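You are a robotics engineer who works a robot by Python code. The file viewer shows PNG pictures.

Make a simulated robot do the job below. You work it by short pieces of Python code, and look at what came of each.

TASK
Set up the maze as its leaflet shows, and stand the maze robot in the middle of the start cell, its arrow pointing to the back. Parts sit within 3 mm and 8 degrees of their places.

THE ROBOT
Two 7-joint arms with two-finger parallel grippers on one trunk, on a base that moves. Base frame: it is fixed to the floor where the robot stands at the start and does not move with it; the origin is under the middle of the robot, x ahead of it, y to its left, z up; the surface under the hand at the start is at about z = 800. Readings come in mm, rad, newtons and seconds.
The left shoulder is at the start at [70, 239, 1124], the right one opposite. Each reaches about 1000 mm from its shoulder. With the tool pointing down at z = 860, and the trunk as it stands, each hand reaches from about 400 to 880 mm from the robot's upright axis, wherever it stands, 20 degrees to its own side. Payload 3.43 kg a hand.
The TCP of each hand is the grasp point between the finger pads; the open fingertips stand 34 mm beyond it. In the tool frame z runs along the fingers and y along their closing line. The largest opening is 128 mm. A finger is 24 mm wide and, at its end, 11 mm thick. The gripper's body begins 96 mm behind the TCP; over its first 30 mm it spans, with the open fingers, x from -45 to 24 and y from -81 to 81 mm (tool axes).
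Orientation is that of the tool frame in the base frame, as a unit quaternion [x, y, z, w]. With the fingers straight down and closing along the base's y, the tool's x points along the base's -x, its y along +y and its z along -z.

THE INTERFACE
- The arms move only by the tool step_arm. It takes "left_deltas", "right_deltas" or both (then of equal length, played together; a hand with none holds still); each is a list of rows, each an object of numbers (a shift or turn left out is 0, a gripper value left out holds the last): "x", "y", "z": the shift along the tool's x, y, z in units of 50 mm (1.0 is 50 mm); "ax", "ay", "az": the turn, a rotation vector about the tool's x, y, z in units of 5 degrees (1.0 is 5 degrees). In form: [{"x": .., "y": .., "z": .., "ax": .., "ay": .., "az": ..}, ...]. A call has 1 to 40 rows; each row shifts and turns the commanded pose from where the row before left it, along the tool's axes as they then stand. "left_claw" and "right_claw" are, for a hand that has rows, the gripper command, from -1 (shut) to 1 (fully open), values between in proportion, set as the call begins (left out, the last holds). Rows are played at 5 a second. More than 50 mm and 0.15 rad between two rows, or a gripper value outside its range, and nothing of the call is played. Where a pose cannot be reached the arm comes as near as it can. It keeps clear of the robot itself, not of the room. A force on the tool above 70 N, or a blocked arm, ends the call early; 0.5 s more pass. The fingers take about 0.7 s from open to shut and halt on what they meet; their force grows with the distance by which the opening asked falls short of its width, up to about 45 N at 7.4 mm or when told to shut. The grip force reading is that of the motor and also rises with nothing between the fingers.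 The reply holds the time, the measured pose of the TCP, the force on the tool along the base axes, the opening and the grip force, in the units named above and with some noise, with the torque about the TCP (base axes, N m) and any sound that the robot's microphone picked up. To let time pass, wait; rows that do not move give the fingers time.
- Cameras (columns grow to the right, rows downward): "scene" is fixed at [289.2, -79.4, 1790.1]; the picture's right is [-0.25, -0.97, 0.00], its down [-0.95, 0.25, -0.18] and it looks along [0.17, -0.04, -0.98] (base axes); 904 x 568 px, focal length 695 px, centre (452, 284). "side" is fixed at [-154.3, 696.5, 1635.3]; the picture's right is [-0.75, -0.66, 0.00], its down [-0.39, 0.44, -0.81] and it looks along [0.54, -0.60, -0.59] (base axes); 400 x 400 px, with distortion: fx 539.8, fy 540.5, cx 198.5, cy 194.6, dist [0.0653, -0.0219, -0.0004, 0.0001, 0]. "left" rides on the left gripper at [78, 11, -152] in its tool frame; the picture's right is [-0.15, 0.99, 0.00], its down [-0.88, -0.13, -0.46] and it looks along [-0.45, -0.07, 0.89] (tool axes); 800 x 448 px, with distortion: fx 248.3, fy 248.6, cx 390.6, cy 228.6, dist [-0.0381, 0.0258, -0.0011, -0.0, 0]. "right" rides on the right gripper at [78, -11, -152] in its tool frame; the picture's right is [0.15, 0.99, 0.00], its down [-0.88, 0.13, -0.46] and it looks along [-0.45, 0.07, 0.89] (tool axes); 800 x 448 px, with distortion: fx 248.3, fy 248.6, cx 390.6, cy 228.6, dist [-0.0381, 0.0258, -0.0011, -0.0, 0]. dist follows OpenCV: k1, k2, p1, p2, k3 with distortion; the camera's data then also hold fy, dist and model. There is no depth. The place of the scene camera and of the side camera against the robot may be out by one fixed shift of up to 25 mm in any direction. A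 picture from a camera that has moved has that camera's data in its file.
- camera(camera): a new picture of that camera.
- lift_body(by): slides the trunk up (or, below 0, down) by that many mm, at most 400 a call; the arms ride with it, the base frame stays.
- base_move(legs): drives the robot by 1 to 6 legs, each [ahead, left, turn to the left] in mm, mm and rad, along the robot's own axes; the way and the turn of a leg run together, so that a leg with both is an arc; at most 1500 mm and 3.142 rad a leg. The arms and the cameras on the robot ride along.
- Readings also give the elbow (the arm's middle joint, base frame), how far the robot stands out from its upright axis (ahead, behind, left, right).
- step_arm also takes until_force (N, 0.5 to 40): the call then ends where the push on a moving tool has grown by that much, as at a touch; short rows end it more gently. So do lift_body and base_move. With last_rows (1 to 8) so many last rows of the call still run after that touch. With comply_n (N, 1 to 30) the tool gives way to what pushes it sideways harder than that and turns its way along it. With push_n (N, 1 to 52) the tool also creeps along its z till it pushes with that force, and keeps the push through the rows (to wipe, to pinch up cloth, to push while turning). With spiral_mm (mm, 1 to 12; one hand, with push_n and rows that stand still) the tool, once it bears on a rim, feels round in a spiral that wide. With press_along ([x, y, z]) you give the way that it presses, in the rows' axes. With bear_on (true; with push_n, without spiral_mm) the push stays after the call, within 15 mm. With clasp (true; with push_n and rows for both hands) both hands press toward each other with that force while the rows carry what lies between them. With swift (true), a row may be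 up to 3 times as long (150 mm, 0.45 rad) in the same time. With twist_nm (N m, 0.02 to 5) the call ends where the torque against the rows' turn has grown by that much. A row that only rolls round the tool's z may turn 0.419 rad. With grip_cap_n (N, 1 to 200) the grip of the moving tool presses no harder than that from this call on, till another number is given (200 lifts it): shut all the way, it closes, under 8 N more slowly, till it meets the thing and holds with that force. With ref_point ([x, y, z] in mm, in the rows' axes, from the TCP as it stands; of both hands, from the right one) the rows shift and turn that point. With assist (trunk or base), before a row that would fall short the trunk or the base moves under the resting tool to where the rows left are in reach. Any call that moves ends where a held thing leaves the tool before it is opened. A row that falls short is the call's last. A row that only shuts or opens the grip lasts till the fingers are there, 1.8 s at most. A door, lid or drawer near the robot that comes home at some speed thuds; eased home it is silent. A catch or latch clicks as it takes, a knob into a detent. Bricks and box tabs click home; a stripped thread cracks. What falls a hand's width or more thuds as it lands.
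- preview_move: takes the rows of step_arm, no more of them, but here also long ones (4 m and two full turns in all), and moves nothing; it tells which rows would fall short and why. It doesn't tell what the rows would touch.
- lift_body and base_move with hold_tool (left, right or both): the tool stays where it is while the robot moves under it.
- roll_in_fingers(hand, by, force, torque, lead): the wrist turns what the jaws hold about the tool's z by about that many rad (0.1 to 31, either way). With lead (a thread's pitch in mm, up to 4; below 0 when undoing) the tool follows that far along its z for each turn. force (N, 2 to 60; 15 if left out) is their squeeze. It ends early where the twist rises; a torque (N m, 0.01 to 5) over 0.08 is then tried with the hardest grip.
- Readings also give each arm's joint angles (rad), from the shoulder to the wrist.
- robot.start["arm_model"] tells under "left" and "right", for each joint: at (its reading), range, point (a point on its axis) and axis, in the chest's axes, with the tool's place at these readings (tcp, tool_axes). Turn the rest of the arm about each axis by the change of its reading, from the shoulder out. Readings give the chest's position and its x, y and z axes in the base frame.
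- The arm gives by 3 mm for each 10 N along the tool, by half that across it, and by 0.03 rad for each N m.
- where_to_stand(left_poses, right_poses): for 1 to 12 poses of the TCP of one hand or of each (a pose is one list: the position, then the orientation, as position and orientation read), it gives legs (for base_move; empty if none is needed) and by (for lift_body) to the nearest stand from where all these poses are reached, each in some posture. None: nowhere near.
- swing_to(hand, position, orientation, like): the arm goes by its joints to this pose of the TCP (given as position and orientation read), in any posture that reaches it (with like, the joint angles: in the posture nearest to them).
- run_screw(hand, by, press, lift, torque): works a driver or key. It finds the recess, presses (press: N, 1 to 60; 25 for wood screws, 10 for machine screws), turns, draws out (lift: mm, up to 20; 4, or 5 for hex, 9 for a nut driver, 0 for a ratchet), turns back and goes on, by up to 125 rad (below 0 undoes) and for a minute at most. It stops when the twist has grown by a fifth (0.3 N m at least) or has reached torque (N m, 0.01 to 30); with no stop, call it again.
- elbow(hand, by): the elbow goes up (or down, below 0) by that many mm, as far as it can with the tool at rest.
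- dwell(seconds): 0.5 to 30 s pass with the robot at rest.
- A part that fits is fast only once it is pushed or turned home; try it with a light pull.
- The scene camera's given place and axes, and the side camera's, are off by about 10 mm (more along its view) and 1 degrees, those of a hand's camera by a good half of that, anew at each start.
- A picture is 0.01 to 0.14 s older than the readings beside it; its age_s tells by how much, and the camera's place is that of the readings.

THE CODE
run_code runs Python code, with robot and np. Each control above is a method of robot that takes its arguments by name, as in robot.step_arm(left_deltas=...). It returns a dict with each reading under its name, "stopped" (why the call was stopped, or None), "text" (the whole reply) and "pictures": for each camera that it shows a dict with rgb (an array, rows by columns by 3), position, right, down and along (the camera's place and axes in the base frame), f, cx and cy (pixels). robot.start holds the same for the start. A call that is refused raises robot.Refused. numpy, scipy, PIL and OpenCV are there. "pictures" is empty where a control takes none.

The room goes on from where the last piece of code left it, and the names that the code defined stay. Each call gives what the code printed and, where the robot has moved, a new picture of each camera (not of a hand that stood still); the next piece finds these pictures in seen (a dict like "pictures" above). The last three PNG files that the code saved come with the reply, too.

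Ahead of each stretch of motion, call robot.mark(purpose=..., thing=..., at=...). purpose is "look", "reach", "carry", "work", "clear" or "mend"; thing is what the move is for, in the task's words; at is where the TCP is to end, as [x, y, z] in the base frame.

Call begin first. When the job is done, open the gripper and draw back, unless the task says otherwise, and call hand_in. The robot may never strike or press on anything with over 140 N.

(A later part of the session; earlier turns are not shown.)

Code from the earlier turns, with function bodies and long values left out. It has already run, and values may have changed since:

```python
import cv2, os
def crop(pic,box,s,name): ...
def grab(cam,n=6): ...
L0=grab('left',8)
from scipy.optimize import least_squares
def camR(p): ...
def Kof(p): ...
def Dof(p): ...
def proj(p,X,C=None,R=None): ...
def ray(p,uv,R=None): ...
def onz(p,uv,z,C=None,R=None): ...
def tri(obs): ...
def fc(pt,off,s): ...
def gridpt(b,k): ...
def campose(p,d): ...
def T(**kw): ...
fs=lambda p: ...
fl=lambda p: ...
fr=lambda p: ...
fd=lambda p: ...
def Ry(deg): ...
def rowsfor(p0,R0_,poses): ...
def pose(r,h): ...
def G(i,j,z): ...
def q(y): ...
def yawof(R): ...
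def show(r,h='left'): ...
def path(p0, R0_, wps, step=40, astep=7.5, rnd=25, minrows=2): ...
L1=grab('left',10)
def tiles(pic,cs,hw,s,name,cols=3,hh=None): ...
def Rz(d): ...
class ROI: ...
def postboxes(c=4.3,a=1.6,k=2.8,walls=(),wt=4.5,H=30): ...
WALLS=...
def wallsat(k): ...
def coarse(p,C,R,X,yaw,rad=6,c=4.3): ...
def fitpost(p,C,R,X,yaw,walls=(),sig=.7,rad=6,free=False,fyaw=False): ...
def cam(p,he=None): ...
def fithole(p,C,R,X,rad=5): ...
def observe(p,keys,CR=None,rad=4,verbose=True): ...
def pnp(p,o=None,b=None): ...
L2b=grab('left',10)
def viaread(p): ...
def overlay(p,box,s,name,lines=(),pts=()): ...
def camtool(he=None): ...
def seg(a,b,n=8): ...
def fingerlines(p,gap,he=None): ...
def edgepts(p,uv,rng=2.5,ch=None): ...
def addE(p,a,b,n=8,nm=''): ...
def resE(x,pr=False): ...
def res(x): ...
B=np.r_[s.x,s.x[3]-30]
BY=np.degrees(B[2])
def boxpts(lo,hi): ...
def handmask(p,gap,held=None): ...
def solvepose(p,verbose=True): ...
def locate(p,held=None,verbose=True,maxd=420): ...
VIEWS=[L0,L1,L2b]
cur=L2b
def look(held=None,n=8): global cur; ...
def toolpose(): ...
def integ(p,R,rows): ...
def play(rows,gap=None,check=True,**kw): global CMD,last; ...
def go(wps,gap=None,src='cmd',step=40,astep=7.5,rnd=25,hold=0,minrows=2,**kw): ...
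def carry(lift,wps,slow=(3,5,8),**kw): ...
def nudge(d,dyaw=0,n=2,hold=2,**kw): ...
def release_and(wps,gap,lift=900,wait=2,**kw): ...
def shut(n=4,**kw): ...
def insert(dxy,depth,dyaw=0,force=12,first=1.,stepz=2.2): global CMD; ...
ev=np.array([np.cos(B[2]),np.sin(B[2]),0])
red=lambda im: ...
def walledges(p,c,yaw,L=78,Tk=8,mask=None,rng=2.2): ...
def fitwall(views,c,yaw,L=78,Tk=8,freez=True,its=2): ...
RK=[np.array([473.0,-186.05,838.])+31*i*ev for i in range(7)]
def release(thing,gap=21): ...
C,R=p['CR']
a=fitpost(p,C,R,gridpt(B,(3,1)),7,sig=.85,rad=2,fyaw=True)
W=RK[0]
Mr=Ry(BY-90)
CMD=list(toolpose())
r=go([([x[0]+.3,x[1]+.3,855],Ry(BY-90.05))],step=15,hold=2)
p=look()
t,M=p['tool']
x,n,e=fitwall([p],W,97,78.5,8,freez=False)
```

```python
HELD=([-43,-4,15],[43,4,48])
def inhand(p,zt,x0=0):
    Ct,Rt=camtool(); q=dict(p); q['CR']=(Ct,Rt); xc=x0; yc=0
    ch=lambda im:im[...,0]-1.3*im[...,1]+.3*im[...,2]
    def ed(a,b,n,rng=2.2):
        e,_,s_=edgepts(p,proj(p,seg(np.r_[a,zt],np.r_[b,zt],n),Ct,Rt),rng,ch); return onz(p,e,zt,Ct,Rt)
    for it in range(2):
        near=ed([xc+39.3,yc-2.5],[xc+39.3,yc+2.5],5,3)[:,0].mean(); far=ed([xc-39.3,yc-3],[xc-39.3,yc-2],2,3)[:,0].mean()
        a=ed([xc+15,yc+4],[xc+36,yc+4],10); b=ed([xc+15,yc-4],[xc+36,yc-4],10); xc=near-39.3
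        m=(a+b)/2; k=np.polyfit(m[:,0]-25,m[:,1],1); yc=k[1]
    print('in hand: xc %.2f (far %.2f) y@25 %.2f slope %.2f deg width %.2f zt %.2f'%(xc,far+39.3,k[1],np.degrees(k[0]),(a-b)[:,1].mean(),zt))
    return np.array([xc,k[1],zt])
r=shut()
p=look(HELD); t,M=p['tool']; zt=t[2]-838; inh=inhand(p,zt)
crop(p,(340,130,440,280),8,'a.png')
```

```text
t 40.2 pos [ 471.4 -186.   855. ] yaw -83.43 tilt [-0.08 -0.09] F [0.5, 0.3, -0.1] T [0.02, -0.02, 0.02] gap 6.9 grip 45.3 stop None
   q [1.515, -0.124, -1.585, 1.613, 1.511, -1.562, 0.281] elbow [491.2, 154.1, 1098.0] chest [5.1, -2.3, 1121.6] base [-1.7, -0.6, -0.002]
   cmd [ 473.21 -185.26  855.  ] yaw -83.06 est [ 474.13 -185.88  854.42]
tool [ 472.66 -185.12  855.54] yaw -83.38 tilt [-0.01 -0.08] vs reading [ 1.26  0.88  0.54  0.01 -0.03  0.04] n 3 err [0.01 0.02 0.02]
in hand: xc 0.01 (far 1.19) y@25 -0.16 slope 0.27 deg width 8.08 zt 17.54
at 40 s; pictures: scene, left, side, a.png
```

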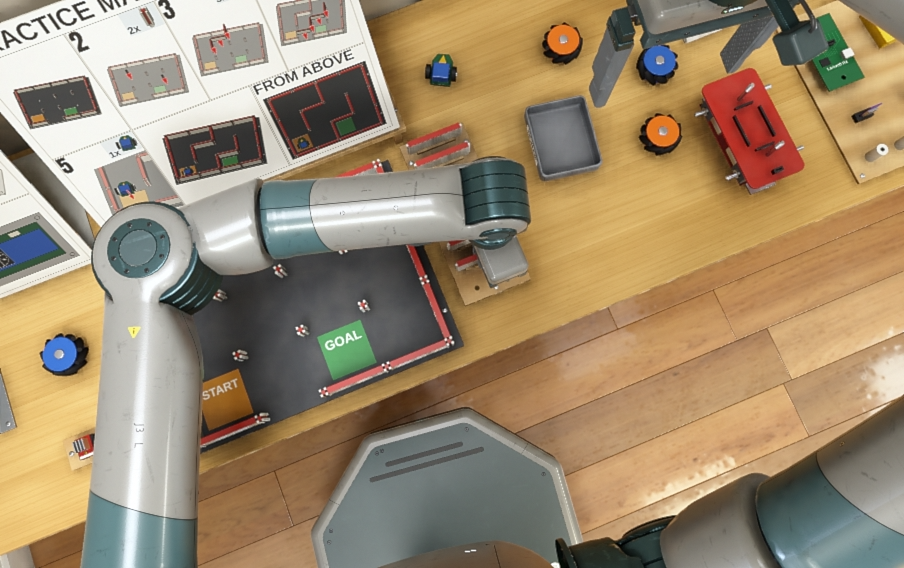

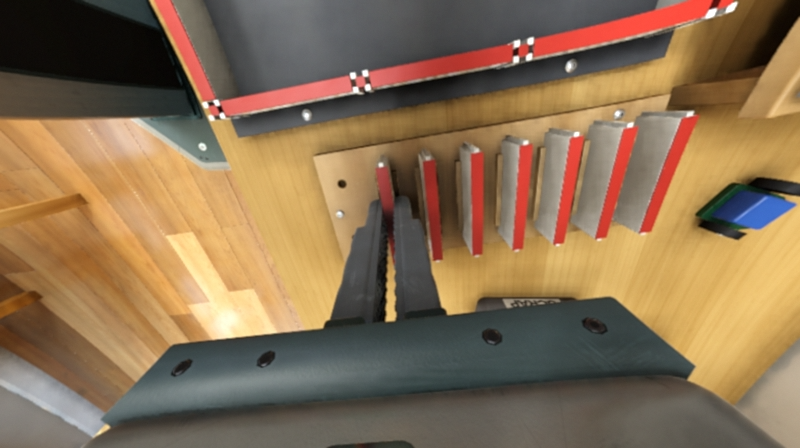

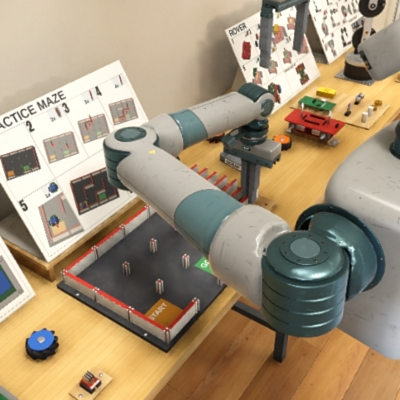

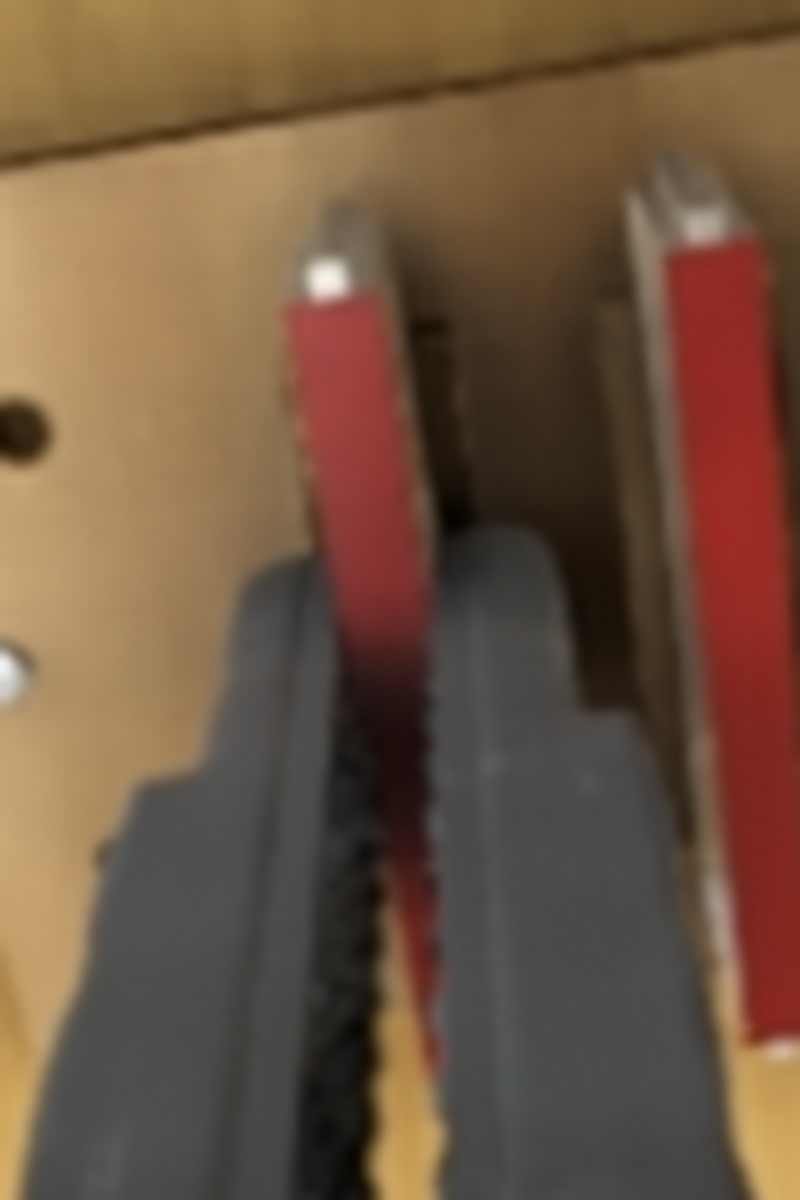

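```python
def slot(a,b): return (gridpt(B,a)+gridpt(B,b))/2
def wallerr(p,inh,S,psi):
    t,M=p['tool']; c=t+M@(inh+[0,0,30]); e=c-S; dy=yawof(M)-psi
    print('wall foot - slot',e,'(along, across)',(Ry(psi).T@e)[:2],'dyaw %.2f'%dy); return e,dy
def towall(a,b,psi,hover=6):
    global S,PSI,AB,inh
    S=slot(a,b); PSI=psi; AB=(a,b); Mt=Ry(psi); tgt=S-Mt@(inh+[0,0,30])+[0,0,hover]
    robot.mark(purpose='carry',thing='wall',at=[float(tgt[0]),float(tgt[1]),float(838+inh[2])])
    r=carry(920,[([tgt[0],tgt[1],920],Mt),(tgt,Mt)],slow=(4,8))
    p=look(HELD); inh=inhand(p,inh[2],inh[0]); return wallerr(p,inh,S,psi)
e,dy=towall((2,2),(2,3),BY)
crop(cur,(355,130,415,190),16,'a.png')
```

```text
t 45.3 pos [568.4  97.7 888.1] yaw 6.65 tilt [-0.34 -0.13] F [-0.5, -0.3, -0.4] T [-0.03, -0.02, 0.02] gap 6.9 grip 44.7 stop None
   q [1.562, 0.51, -1.543, 1.861, 1.571, -1.592, 1.466] elbow [458.6, 420.5, 1120.7] chest [3.9, -0.8, 1121.9] base [-1.7, -0.6, -0.002]
   cmd [571.04  98.35 891.62] yaw 6.99 est [569.66  98.58 888.64]
tool [569.34  97.22 889.28] yaw 6.65 tilt [-0.34 -0.1 ] vs reading [ 0.94 -0.48  1.18 -0.02  0.04  0.04] n 8 err [0.09 0.25 0.05 0.02 0.07 0.03 0.04 0.09]
in hand: xc 0.09 (far 1.70) y@25 -0.24 slope -0.15 deg width 8.17 zt 17.54
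wall foot - slot [-2.05 -1.31  3.66] (along, across) [ 2.19 -1.05] dyaw -0.34
at 45 s; pictures: scene, left, side, a.png
```

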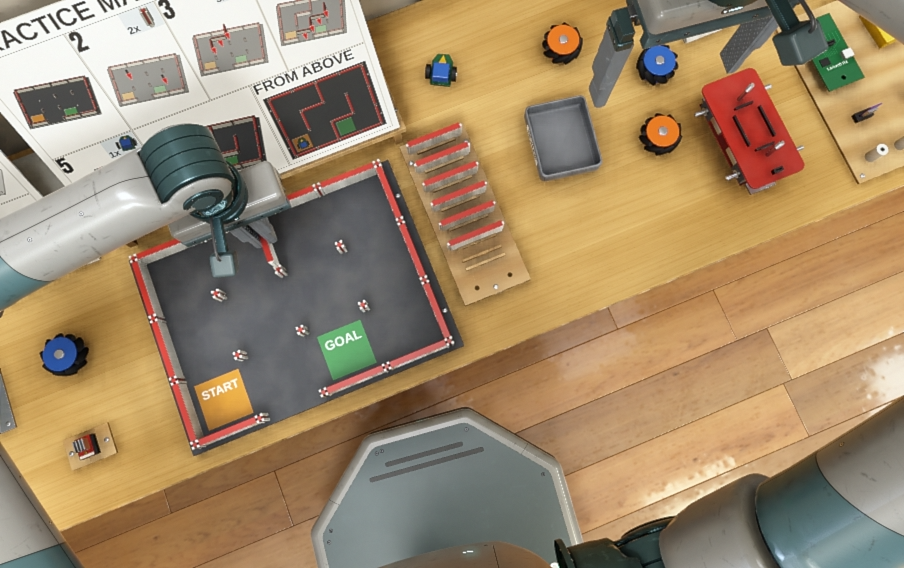

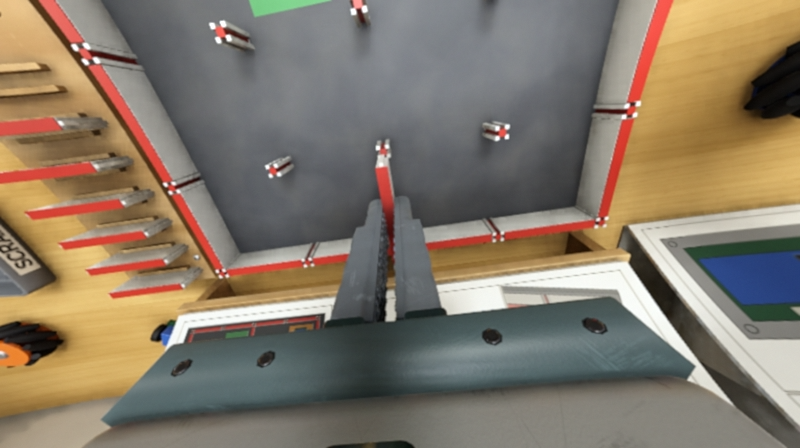

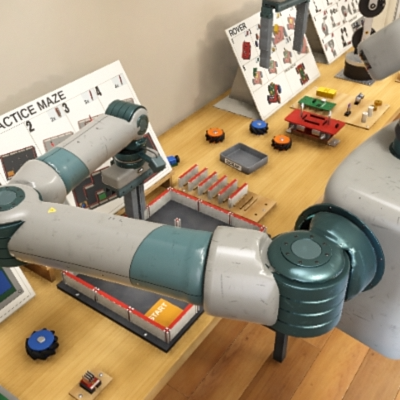

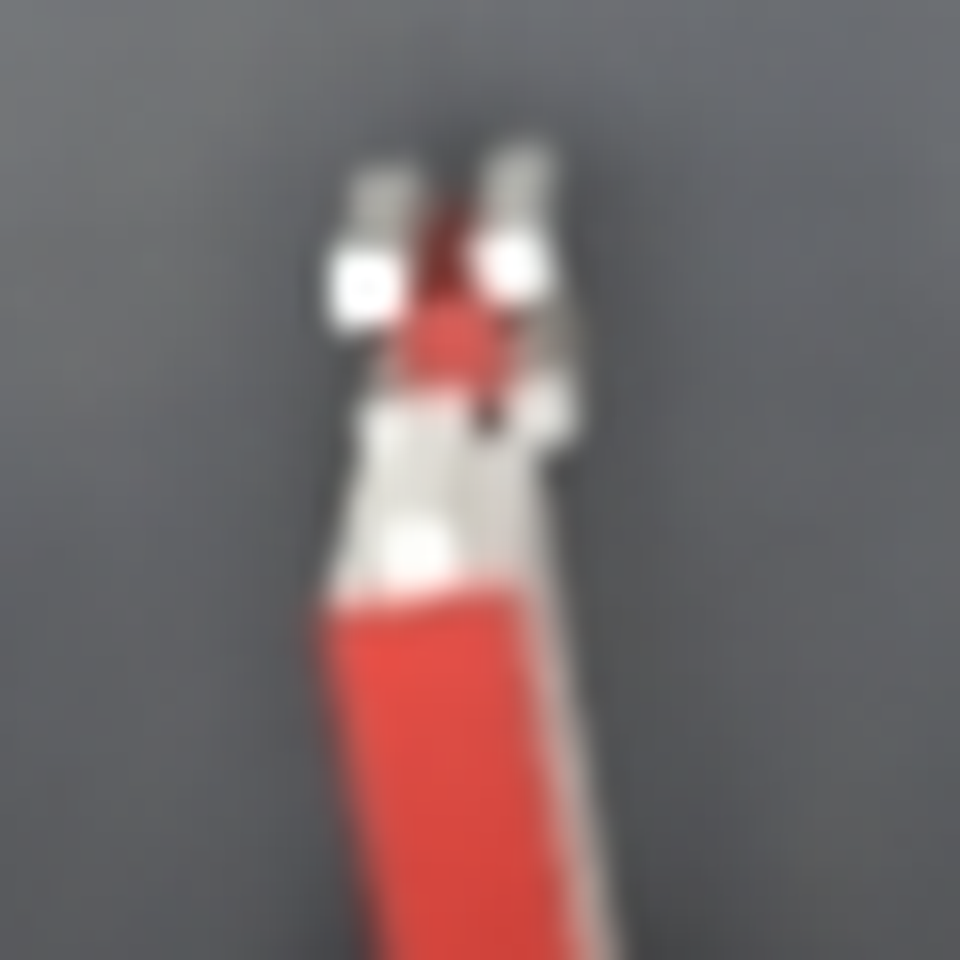

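```python
def lineup(e,dy,g=.8,h=2.):
    r=nudge([-e[0]*g,-e[1]*g,-max(e[2]-h,0.3)],dyaw=-dy*.6,n=2,hold=1)
    p=look(HELD); return wallerr(p,inh,S,PSI)
e,dy=lineup(e,dy)
crop(cur,(355,130,415,190),12,'a.png')
```

```text
t 46.6 pos [570.8  98.8 888.4] yaw 6.65 tilt [-0.34 -0.13] F [0.1, 0.5, 0.5] T [0.02, -0.02, 0.01] gap 6.9 grip 45.2 stop None
   q [1.559, 0.513, -1.545, 1.855, 1.567, -1.59, 1.459] elbow [458.4, 423.7, 1119.4] chest [3.9, -0.8, 1121.9] base [-1.7, -0.6, -0.002]
   cmd [572.68  99.4  889.96] yaw 7.19 est [571.74  98.32 889.58]
tool [571.04  99.   887.89] yaw 6.67 tilt [-0.32 -0.08] vs reading [ 0.24  0.2  -0.51  0.05  0.04 -0.02] n 8 err [0.13 0.31 0.02 0.06 0.09 0.05 0.12 0.17]
wall foot - slot [-0.33  0.49  2.27] (along, across) [0.27 0.53] dyaw -0.32
at 47 s; pictures: scene, side, a.png
```

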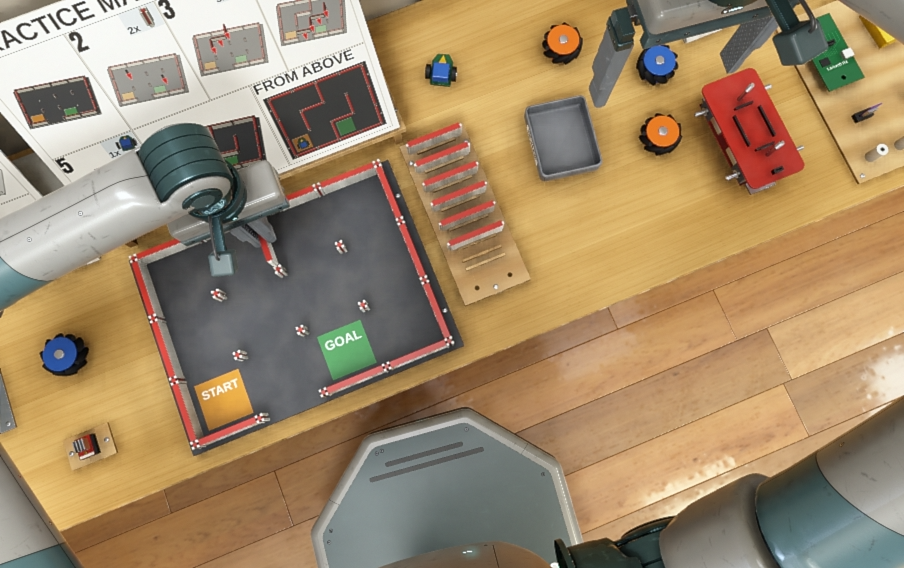

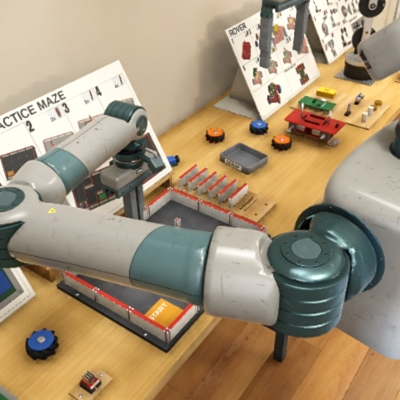

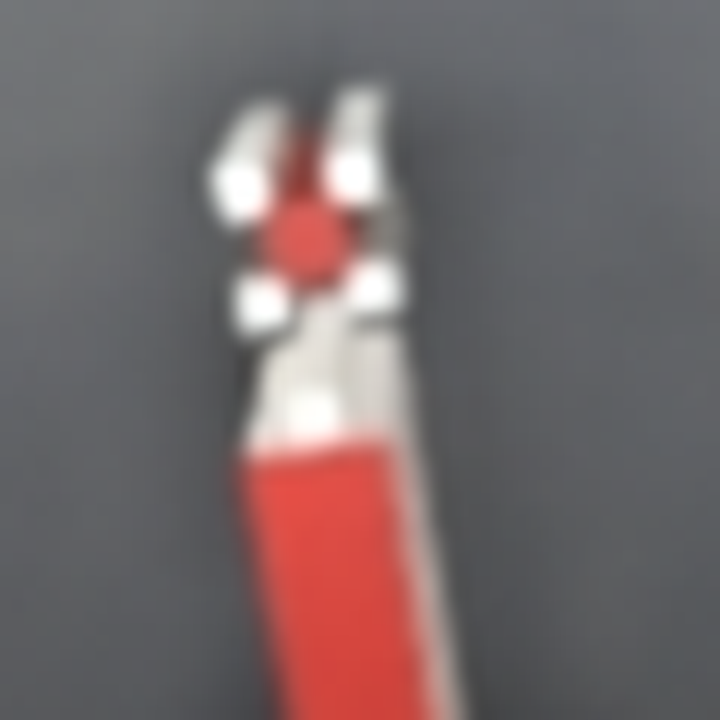

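```python
def insertw(dxy,h,dyaw=0,force=9):
    global CMD
    p0,R_=CMD; R1=Rz(dyaw)@R_; p1=p0+[dxy[0],dxy[1],0]
    zs=np.r_[.5,np.linspace(1.5,h+3,3),np.linspace(h+6,h+29,6),h+32,h+35,h+38]
    r=play(rowsfor(p0,R_,[(p1-[0,0,z],R1) for z in zs])+[{'x':0.}],until_force=force)
    p=look(HELD)
    if r['stopped']: CMD=list(toolpose())
    inhand(p,inh[2],inh[0])
    return wallerr(p,inh,S,PSI)
e,dy=insertw([.1,-.3],e[2],.2)
crop(cur,(355,130,415,190),12,'a.png')
```

```text
t 49.8 pos [572.   98.3 855.2] yaw 7.00 tilt [-0.34 -0.14] F [-2.7, -1.1, -0.2] T [-0.04, 0.04, -0.01] gap 6.9 grip 44.9 stop stopped in row 14 (left hand): the force on the tool changed by as much as was asked; the commanded pose now lies on the row's line, as far along as the tool got
   q [1.51, 0.511, -1.566, 1.85, 1.513, -1.559, 1.461] elbow [458.6, 420.5, 1101.3] chest [3.7, -0.9, 1121.9] base [-1.6, -0.6, -0.002]
   >> stopped in row 14 (left hand): the force on the tool changed by as much as was asked; the commanded pose now lies on the row's line, as far along as the tool got
   cmd [572.78  99.1  849.69] yaw 7.39 est [572.24  98.5  854.69]
tool [571.5   98.71 855.54] yaw 7.07 tilt [-0.31 -0.09] vs reading [-0.5   0.41  0.34  0.03  0.04  0.05] n 7 err [0.12 0.23 0.07 0.14 0.15 0.1  0.28]
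in hand: xc 0.04 (far 1.21) y@25 -0.25 slope -0.17 deg width 8.27 zt 17.54
wall foot - slot [  0.13   0.2  -30.08] (along, across) [-0.15  0.18] dyaw 0.08
at 50 s; pictures: scene, left, side, a.png
```

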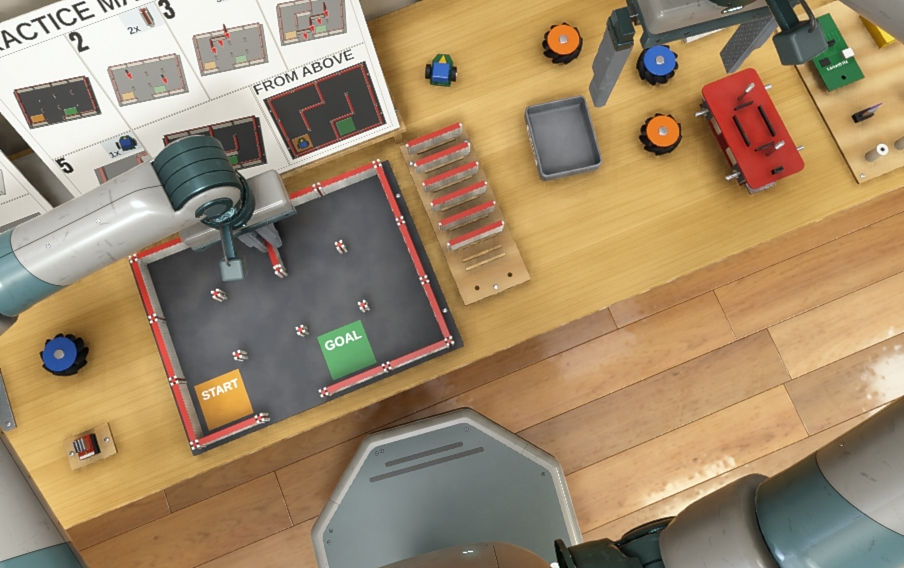

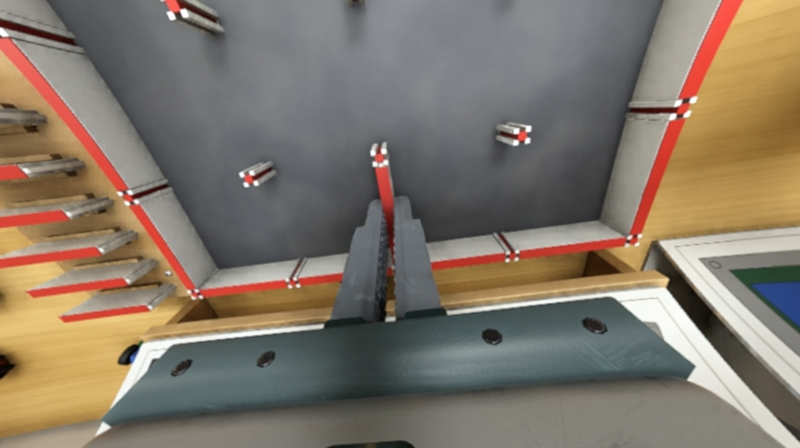

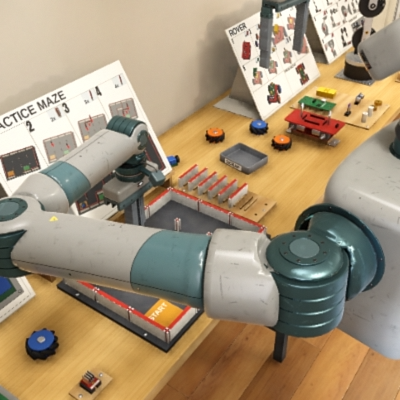

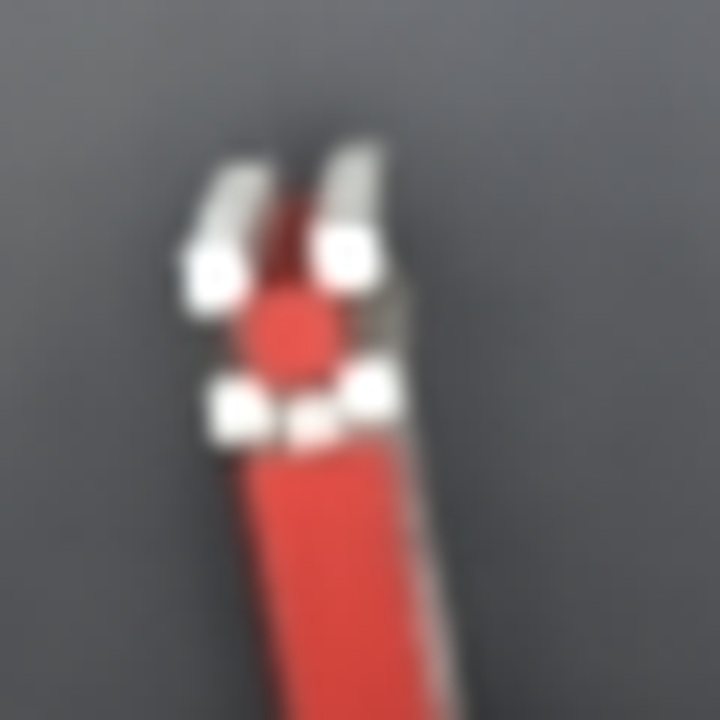

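```python
NEWW=set()
_pb=postboxes
def postboxes(c=4.3,a=1.6,k=2.8,walls=(),wt=4.,H=30):
    b=_pb(c,a,k,[w[:2] for w in walls],wt,H)
    for w in walls:
        if len(w)>2 and w[2]:
            dx,dy=w[:2]
            if dx: b.append(([min(dx*3,dx*5.5),-1.5,-H],[max(dx*3,dx*5.5),1.5,0],(4,5,1)))
            else: b.append(([-1.5,min(dy*3,dy*5.5),-H],[1.5,max(dy*3,dy*5.5),0],(4,5,1)))
    return b
def wallsat(k):
    o=[]
    for a,b in WALLS|NEWW:
        if k==a: o.append((b[1]-a[1],-(b[0]-a[0]),(a,b) in NEWW))
        if k==b: o.append((a[1]-b[1],-(a[0]-b[0]),(a,b) in NEWW))
    return o
def fetch(i):
    global CMD,inh
    NEWW.add(AB); release('wall'); p=look(HELD); CMD=list(toolpose())
    W=RK[i]; Mr=Ry(BY-90)
    robot.mark(purpose='reach',thing='wall',at=[float(W[0]),float(W[1]),855])
    release_and([([W[0],W[1],905],Mr),([W[0],W[1],881],Mr)],None,lift=908,wait=0)
    return take(i)
def take(i):
    global CMD,inh
    W=RK[i]
    p=look(); t,M=p['tool']; x,n,e=fitwall([p],W,97,78.5,8,freez=False); print(x,n,e,M.T@(x[:3]-t))
    assert np.linalg.norm(x[:2]-W[:2])<2
    CMD=list(toolpose())
    go([([x[0]+.15*(t[0]-x[0]),x[1]+.15*(t[1]-x[1]),855],Ry(BY-90.05))],step=15,hold=1)
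    p=look(); t,M=p['tool']; x,n,e=fitwall([p],W,97,78.5,8,freez=False); d=M.T@(x[:3]-t); print(x,n,e,d)
    if abs(d[1])>1.1: nudge(M@[0,d[1]*.7,0],n=1,hold=0)
    shut()
    p=look(HELD); t,M=p['tool']; inh=inhand(p,t[2]-838,(M.T@(x[:3]-t))[0])
fetch(1)
```

```text
t 51.0 pos [571.7 100.1 855.4] yaw 7.00 tilt [-0.34 -0.14] F [-0.2, -0.6, -0.2] T [0.0, 0.01, -0.01] gap 21.5 grip 0.1 stop None
   q [1.508, 0.51, -1.566, 1.848, 1.513, -1.56, 1.461] elbow [460.7, 422.7, 1100.0] chest [3.9, -0.8, 1121.9] base [-1.7, -0.6, -0.002]
   cmd [571.5   98.71 855.54] yaw 7.07 est [571.2  100.51 855.74]
tool [571.83  98.81 855.01] yaw 7.05 tilt [-0.37 -0.05] vs reading [ 0.13 -1.29 -0.39  0.05  0.07  0.04] n 7 err [0.08 0.17 0.03 0.08 0.09 0.11 0.32]
t 54.6 pos [ 504.5 -181.6  881.9] yaw -83.19 tilt [0.15 0.17] F [0.5, 0.6, 0.0] T [-0.02, 0.02, 0.0] gap 21.5 grip 0.0 stop None
   q [1.552, -0.113, -1.552, 1.534, 1.545, -1.592, 0.195] elbow [492.2, 157.6, 1115.3] chest [3.7, -1.5, 1122.3] base [-1.7, -0.6, -0.002]
   cmd [ 503.77 -182.28  881.  ] yaw -83.01 est [ 504.63 -182.89  881.51]
tool [ 505.77 -180.68  882.5 ] yaw -83.13 tilt [0.22 0.16] vs reading [ 1.27  0.92  0.6   0.01 -0.03  0.06] n 4 err [0.05 0.06 0.02 0.02]
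[ 503.62 -181.86  838.     96.98   78.23    7.88] {'e-': 3, 's+': 14, 's-': 14, 'e+': 3} 0.5094686764813595 [-1.01 -2.46 44.49]
t 55.9 pos [ 502.5 -182.6  855.3] yaw -83.11 tilt [-0.07 -0.25] F [-0.5, 0.5, 0.3] T [-0.02, 0.0, 0.0] gap 21.5 grip 0.1 stop None
   q [1.51, -0.113, -1.578, 1.534, 1.506, -1.56, 0.197] elbow [489.6, 158.2, 1096.6] chest [3.7, -1.5, 1122.3] base [-1.7, -0.6, -0.002]
   cmd [ 503.95 -181.68  855.  ] yaw -83.06 est [ 503.77 -181.68  855.9 ]
tool [ 503.19 -182.84  854.62] yaw -83.11 tilt [-0.04 -0.24] vs reading [ 0.69 -0.24 -0.68 -0.   -0.03  0.04] n 3 err [0.01 0.03 0.02]
[ 503.57 -181.79  838.     96.88   78.18    7.99] {'e-': 3, 's+': 14, 's-': 14, 'e+': 3} 0.7267644821721245 [ 1.07  0.52 16.61]
t 57.1 pos [ 502.8 -182.2  855.2] yaw -83.11 tilt [-0.07 -0.25] F [-0.7, -0.6, -0.9] T [0.03, -0.03, 0.02] gap 6.7 grip 45.1 stop None
   q [1.508, -0.113, -1.578, 1.532, 1.506, -1.562, 0.195] elbow [491.9, 160.0, 1095.7] chest [3.7, -1.5, 1122.3] base [-1.7, -0.6, -0.002]
   cmd [ 503.95 -181.68  855.  ] yaw -83.06 est [ 503.49 -182.44  854.52]
tool [ 503.5  -182.4   854.49] yaw -83.09 tilt [-0.06 -0.21] vs reading [ 0.7  -0.2  -0.71 -0.   -0.03  0.05] n 3 err [0.04 0.1  0.05]
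in hand: xc 0.69 (far 1.88) y@25 -0.16 slope 0.19 deg width 8.08 zt 16.49
at 57 s; pictures: scene, left, side
```

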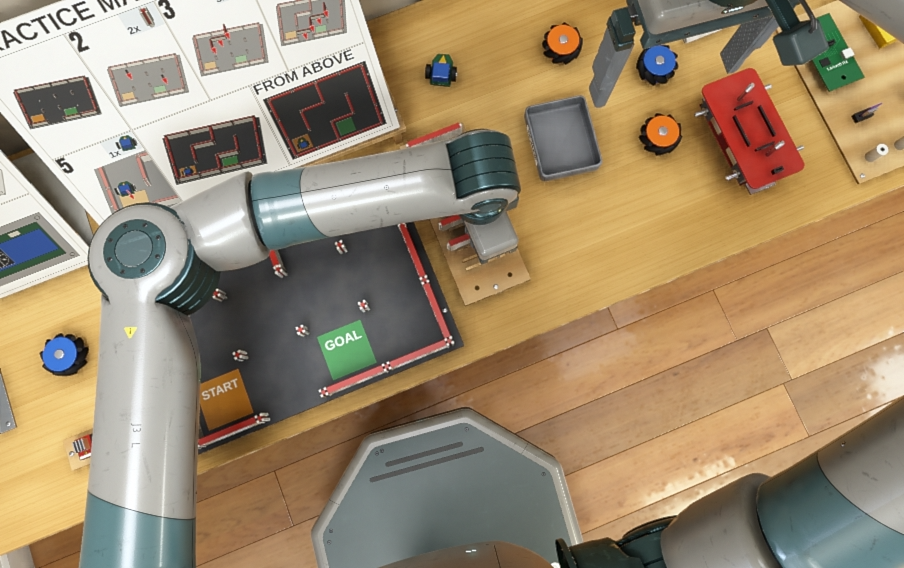

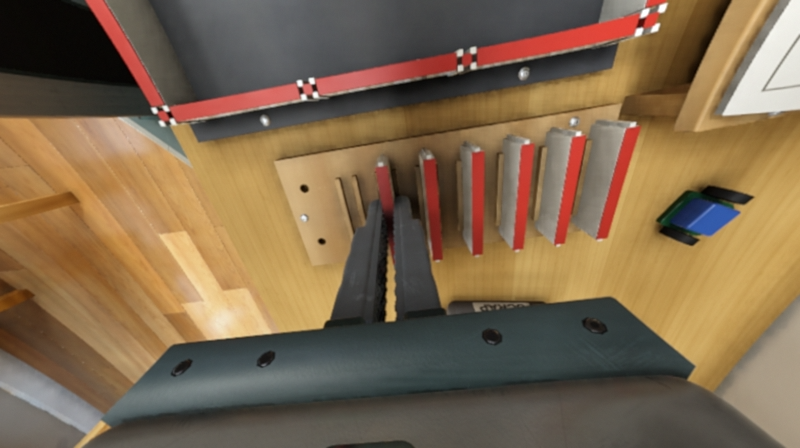

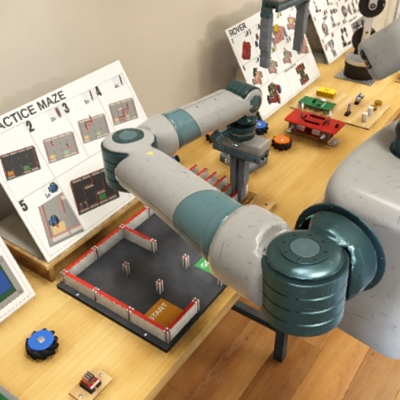

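```python
e,dy=towall((1,2),(2,2),BY-90)
if np.hypot(*e[:2])>.6: e,dy=lineup(e,dy,g=.7)
crop(cur,(355,130,415,190),12,'a.png')
```

```text
t 61.2 pos [520.4 135.1 888.3] yaw -83.11 tilt [-0.07 -0.25] F [0.1, -0.7, -0.2] T [0.0, 0.01, 0.0] gap 6.7 grip 44.8 stop None
   q [1.545, 0.63, -1.515, 2.058, 1.571, -1.609, -0.023] elbow [436.3, 465.8, 1110.9] chest [5.2, -2.4, 1118.1] base [-1.7, -0.6, -0.002]
   cmd [521.15 136.71 890.58] yaw -83.01 est [521.1  134.9  887.59]
tool [520.68 135.89 888.39] yaw -83.08 tilt [-0.06 -0.24] vs reading [ 0.28  0.79  0.09  0.07 -0.01  0.06] n 8 err [0.1  0.14 0.17 0.06 0.12 0.17 0.21 0.12]
in hand: xc 0.62 (far 1.69) y@25 -0.24 slope -0.22 deg width 8.12 zt 16.49
wall foot - slot [-0.59 -1.09  3.82] (along, across) [-1.01 -0.72] dyaw -0.07
t 62.1 pos [519.2 135.1 886.1] yaw -82.62 tilt [-0.31 -0.18] F [0.1, -0.2, -0.2] T [0.0, -0.02, 0.02] gap 6.7 grip 44.7 stop None
   q [1.541, 0.63, -1.518, 2.056, 1.567, -1.609, -0.017] elbow [432.7, 466.3, 1110.8] chest [5.2, -2.3, 1118.1] base [-1.7, -0.6, -0.002]
   cmd [521.56 137.48 888.76] yaw -82.97 est [519.48 135.89 886.19]
tool [521.   136.38 885.91] yaw -82.69 tilt [-0.2 -0.2] vs reading [ 1.8   1.28 -0.19  0.03 -0.05 -0.01] n 7 err [0.04 0.16 0.07 0.1  0.08 0.11 0.07]
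wall foot - slot [-0.38 -0.57  1.34] (along, across) [-0.52 -0.45] dyaw 0.32
at 62 s; pictures: scene, left, side, a.png
```

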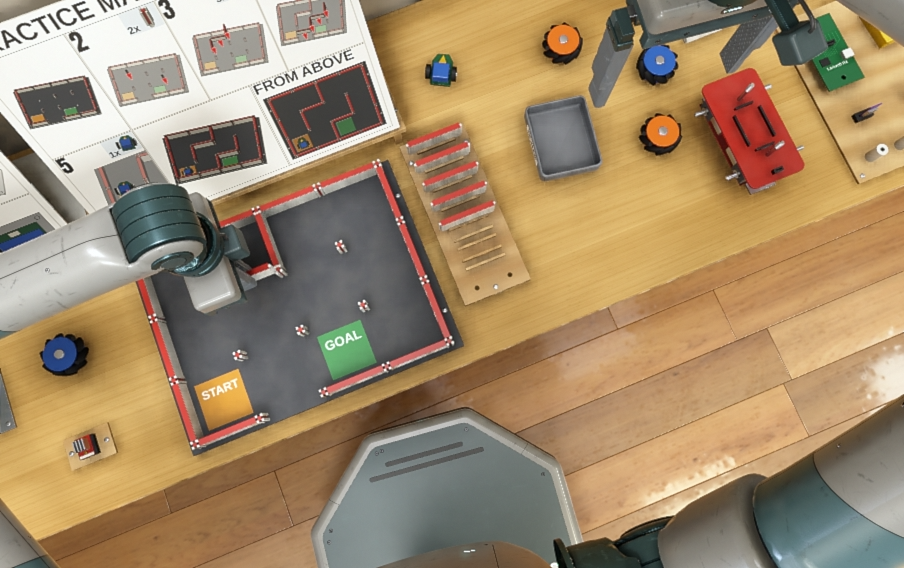

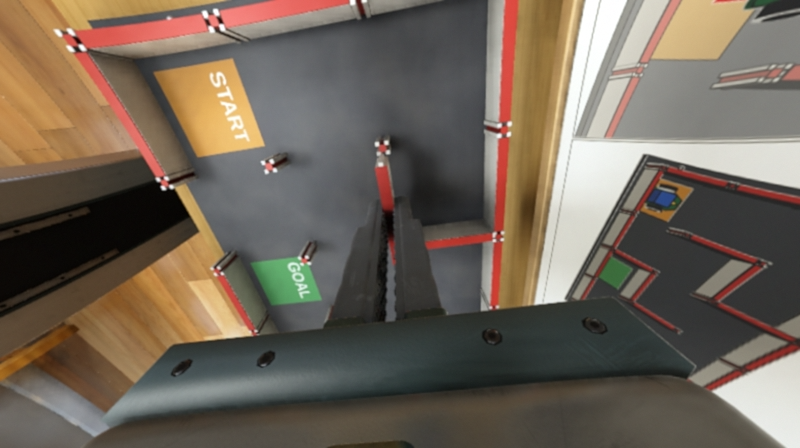

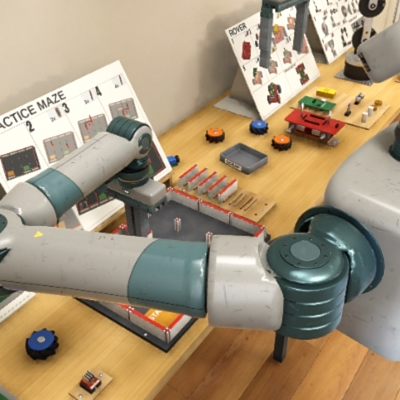

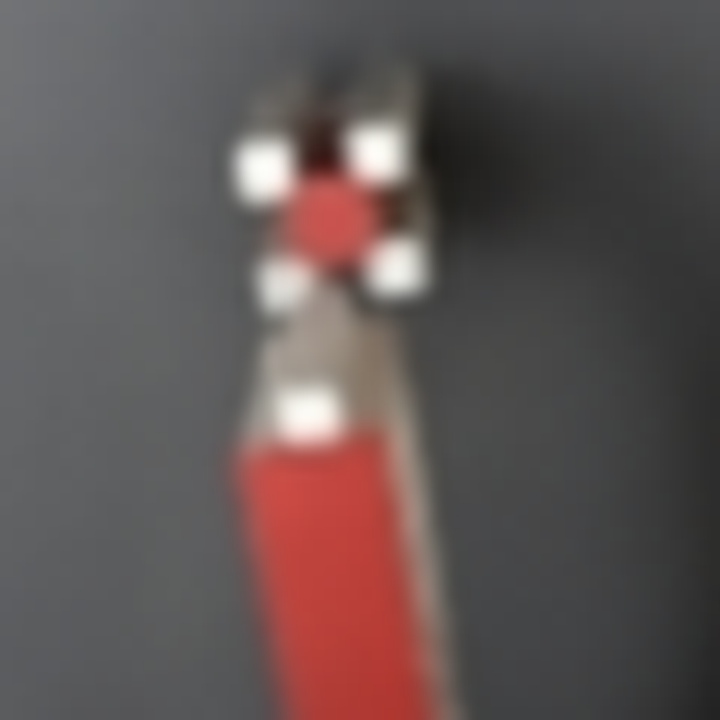

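```python
e,dy=insertw(-e[:2]*.85,e[2],-.1)
crop(cur,(355,130,415,190),10,'a.png')
```

```text
t 65.4 pos [520.4 135.5 854.1] yaw -82.78 tilt [-0.3  -0.34] F [-0.3, 0.9, 0.1] T [0.02, 0.0, 0.0] gap 6.7 grip 44.7 stop stopped in row 14 (left hand): the force on the tool changed by as much as was asked; the commanded pose now lies on the row's line, as far along as the tool got
   q [1.489, 0.63, -1.541, 2.051, 1.504, -1.58, -0.024] elbow [433.5, 463.2, 1089.5] chest [5.2, -2.2, 1117.9] base [-1.7, -0.6, -0.002]
   >> stopped in row 14 (left hand): the force on the tool changed by as much as was asked; the commanded pose now lies on the row's line, as far along as the tool got
   cmd [521.88 137.96 849.42] yaw -83.07 est [522.2  136.78 853.91]
tool [521.46 136.49 854.45] yaw -82.75 tilt [-0.16 -0.27] vs reading [ 1.06  0.99  0.35  0.03 -0.09  0.06] n 6 err [0.07 0.07 0.04 0.08 0.08 0.07]
in hand: xc 0.63 (far 1.74) y@25 -0.21 slope -0.23 deg width 8.26 zt 16.49
wall foot - slot [  0.11  -0.52 -30.12] (along, across) [-0.53  0.04] dyaw 0.26
at 65 s; pictures: scene, left, side, a.png
```

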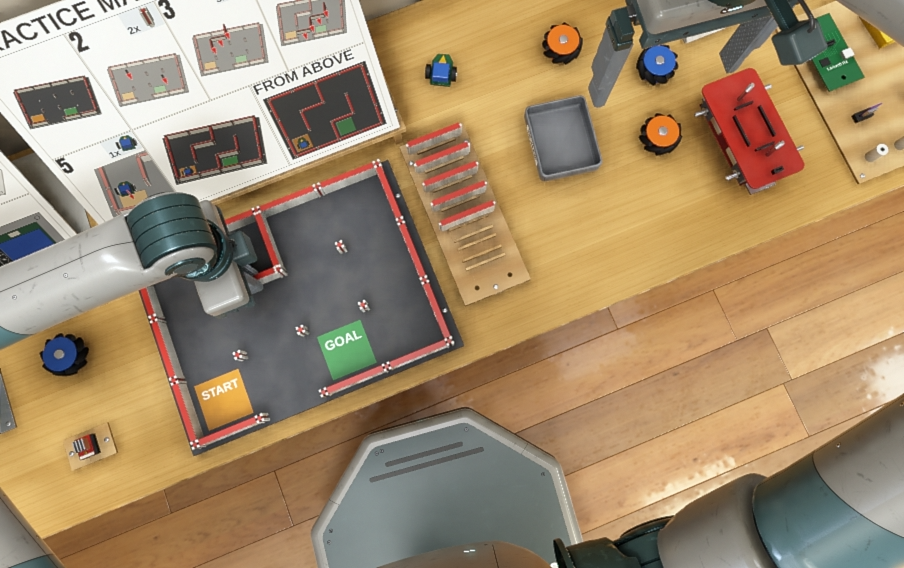

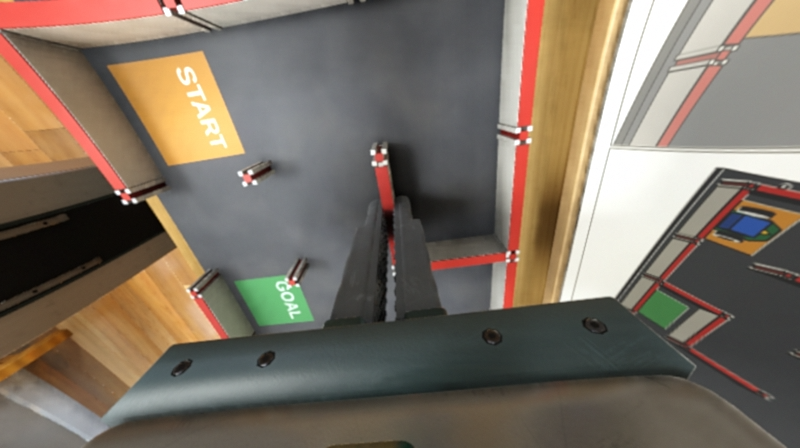

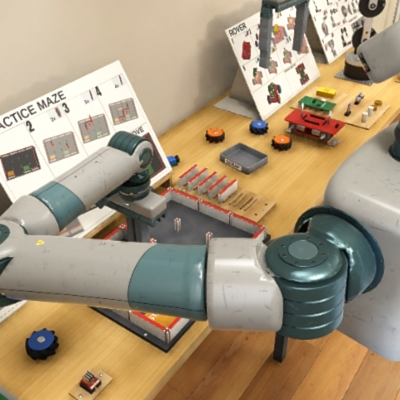

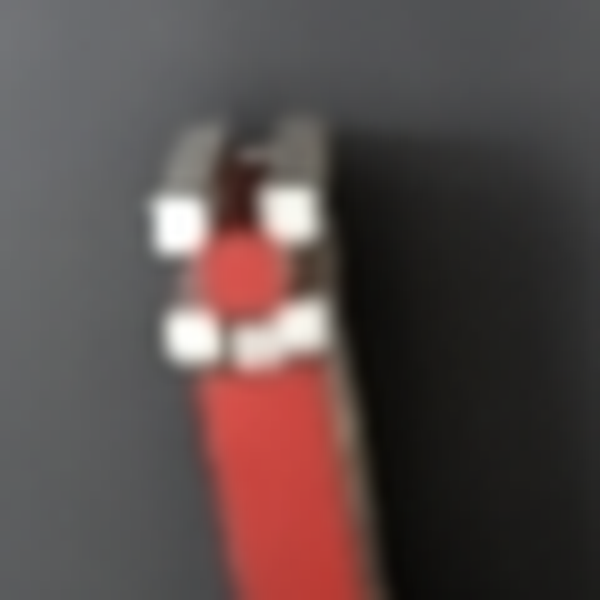

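```python
def chkpost(p,k):
    C,R=p['CR']; a=fitpost(p,C,R,gridpt(B,k),BY,wallsat(k),sig=.85,rad=1.5,fyaw=True); print('post',k,a['X']-gridpt(B,k),'dyaw %.1f'%(a['yaw']-BY),'rms %.1f'%a['rms']); return a
NEWW.add(AB); chkpost(cur,(1,2))
fetch(2)
e,dy=towall((1,1),(1,2),BY)
if np.hypot(*e[:2])>.8: e,dy=lineup(e,dy,g=.75)
crop(cur,(355,130,415,190),10,'a.png')
```

```text
post (1, 2) [-0.2  -0.14  0.  ] dyaw -3.7 rms 19.3
t 66.2 pos [519.7 136.2 853. ] yaw -82.62 tilt [-0.31 -0.18] F [-0.5, -0.1, 0.0] T [-0.01, 0.0, 0.04] gap 20.6 grip 0.1 stop None
   q [1.487, 0.628, -1.543, 2.051, 1.503, -1.58, -0.024] elbow [435.2, 465.6, 1091.5] chest [5.2, -2.4, 1118.1] base [-1.7, -0.6, -0.002]
   cmd [521.46 136.49 854.45] yaw -82.75 est [520.76 137.19 853.35]
tool [521.47 136.14 853.67] yaw -82.69 tilt [-0.2 -0.2] vs reading [ 1.77 -0.06  0.67 -0.01 -0.05  0.01] n 6 err [0.11 0.09 0.05 0.07 0.23 0.12]
t 70.0 pos [ 532.6 -178.5  881.2] yaw -83.19 tilt [0.16 0.01] F [0.8, -0.2, 0.0] T [-0.02, 0.0, -0.02] gap 20.6 grip 0.0 stop None
   q [1.553, -0.11, -1.545, 1.457, 1.543, -1.595, 0.115] elbow [494.5, 161.6, 1113.0] chest [5.1, -2.2, 1118.1] base [-1.7, -0.6, -0.002]
   cmd [ 534.54 -178.5   881.  ] yaw -83.01 est [ 534.37 -178.56  881.87]
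tool [ 533.05 -177.8   881.4 ] yaw -83.19 tilt [0.3  0.01] vs reading [ 0.45  0.7   0.2   0.01 -0.07  0.05] n 4 err [0.02 0.01 0.03 0.02]
[ 534.49 -178.18  838.     96.98   78.57    7.93] {'e-': 3, 's+': 14, 's-': 14, 'e+': 3} 0.563169317288022 [-0.52  1.16 43.41]
t 71.3 pos [ 533.8 -178.4  856. ] yaw -83.19 tilt [0.16 0.01] F [0.0, -0.3, -1.1] T [0.04, -0.03, -0.01] gap 20.6 grip 0.0 stop None
   q [1.517, -0.11, -1.569, 1.449, 1.508, -1.571, 0.106] elbow [489.2, 161.8, 1095.8] chest [5.1, -2.3, 1118.1] base [-1.7, -0.6, -0.002]
   cmd [ 534.27 -178.12  855.  ] yaw -83.06 est [ 534.25 -177.7   856.2 ]
tool [ 534.95 -177.68  855.78] yaw -83.18 tilt [0.26 0.04] vs reading [ 1.15  0.72 -0.22  0.01 -0.08 -0.01] n 4 err [0.01 0.03 0.1  0.06]
[ 534.41 -178.1   838.     96.99   78.34    7.98] {'e-': 3, 's+': 14, 's-': 14, 'e+': 3} 0.7125238800938755 [-0.35 -0.68 17.78]
t 72.4 pos [ 533.9 -178.   855.8] yaw -83.03 tilt [0. 0.] F [-1.2, 0.0, -0.1] T [0.01, -0.01, 0.0] gap 6.8 grip 44.8 stop None
   q [1.515, -0.11, -1.567, 1.447, 1.511, -1.573, 0.105] elbow [491.7, 158.6, 1094.3] chest [5.1, -2.3, 1118.1] base [-1.7, -0.6, -0.002]
   cmd [ 534.27 -178.12  855.  ] yaw -83.06 est [ 535.05 -177.28  855.58]
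tool [ 535.01 -177.35  855.54] yaw -83.09 tilt [0.02 0.01] vs reading [ 1.11  0.65 -0.26  0.   -0.02  0.01] n 4 err [0.01 0.06 0.09 0.03]
in hand: xc -0.67 (far 1.40) y@25 -0.12 slope 0.39 deg width 8.05 zt 17.54
t 77.4 pos [471.2 176.7 892.1] yaw 6.99 tilt [-0.21 -0.24] F [-0.3, 0.2, -0.1] T [0.0, 0.01, 0.01] gap 6.8 grip 44.9 stop None
   q [1.56, 0.754, -1.515, 2.232, 1.597, -1.609, 1.6] elbow [401.4, 509.1, 1112.4] chest [4.9, -0.6, 1115.8] base [-1.7, -0.6, -0.002]
   cmd [470.09 176.61 891.62] yaw 6.99 est [472.31 177.35 891.84]
tool [471.33 175.67 892.47] yaw 7.04 tilt [-0.34 -0.13] vs reading [ 0.13 -1.03  0.37  0.1   0.07  0.04] n 9 err [0.12 0.17 0.07 0.1  0.   0.05 0.03 0.07 0.16]
in hand: xc -0.66 (far 0.98) y@25 -0.23 slope -0.25 deg width 8.17 zt 17.54
wall foot - slot [ 0.97 -1.16  6.84] (along, across) [-0.82 -1.27] dyaw 0.05
t 78.2 pos [470.3 176.3 887.9] yaw 7.00 tilt [-0.1  -0.24] F [0.0, 0.2, -0.4] T [-0.01, 0.03, -0.02] gap 6.8 grip 44.9 stop None
   q [1.553, 0.756, -1.518, 2.236, 1.587, -1.606, 1.602] elbow [402.7, 509.8, 1111.4] chest [4.9, -0.5, 1115.8] base [-1.7, -0.6, -0.002]
   cmd [469.36 177.48 886.78] yaw 6.96 est [470.43 175.27 888.27]
tool [470.48 175.88 888.06] yaw 7.02 tilt [-0.34 -0.16] vs reading [ 0.18 -0.42  0.16  0.03  0.17  0.03] n 9 err [0.15 0.16 0.03 0.06 0.1  0.1  0.02 0.07 0.13]
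wall foot - slot [ 0.11 -0.96  2.44] (along, across) [ 0.01 -0.97] dyaw 0.03
at 78 s; pictures: scene, left, side, a.png
```

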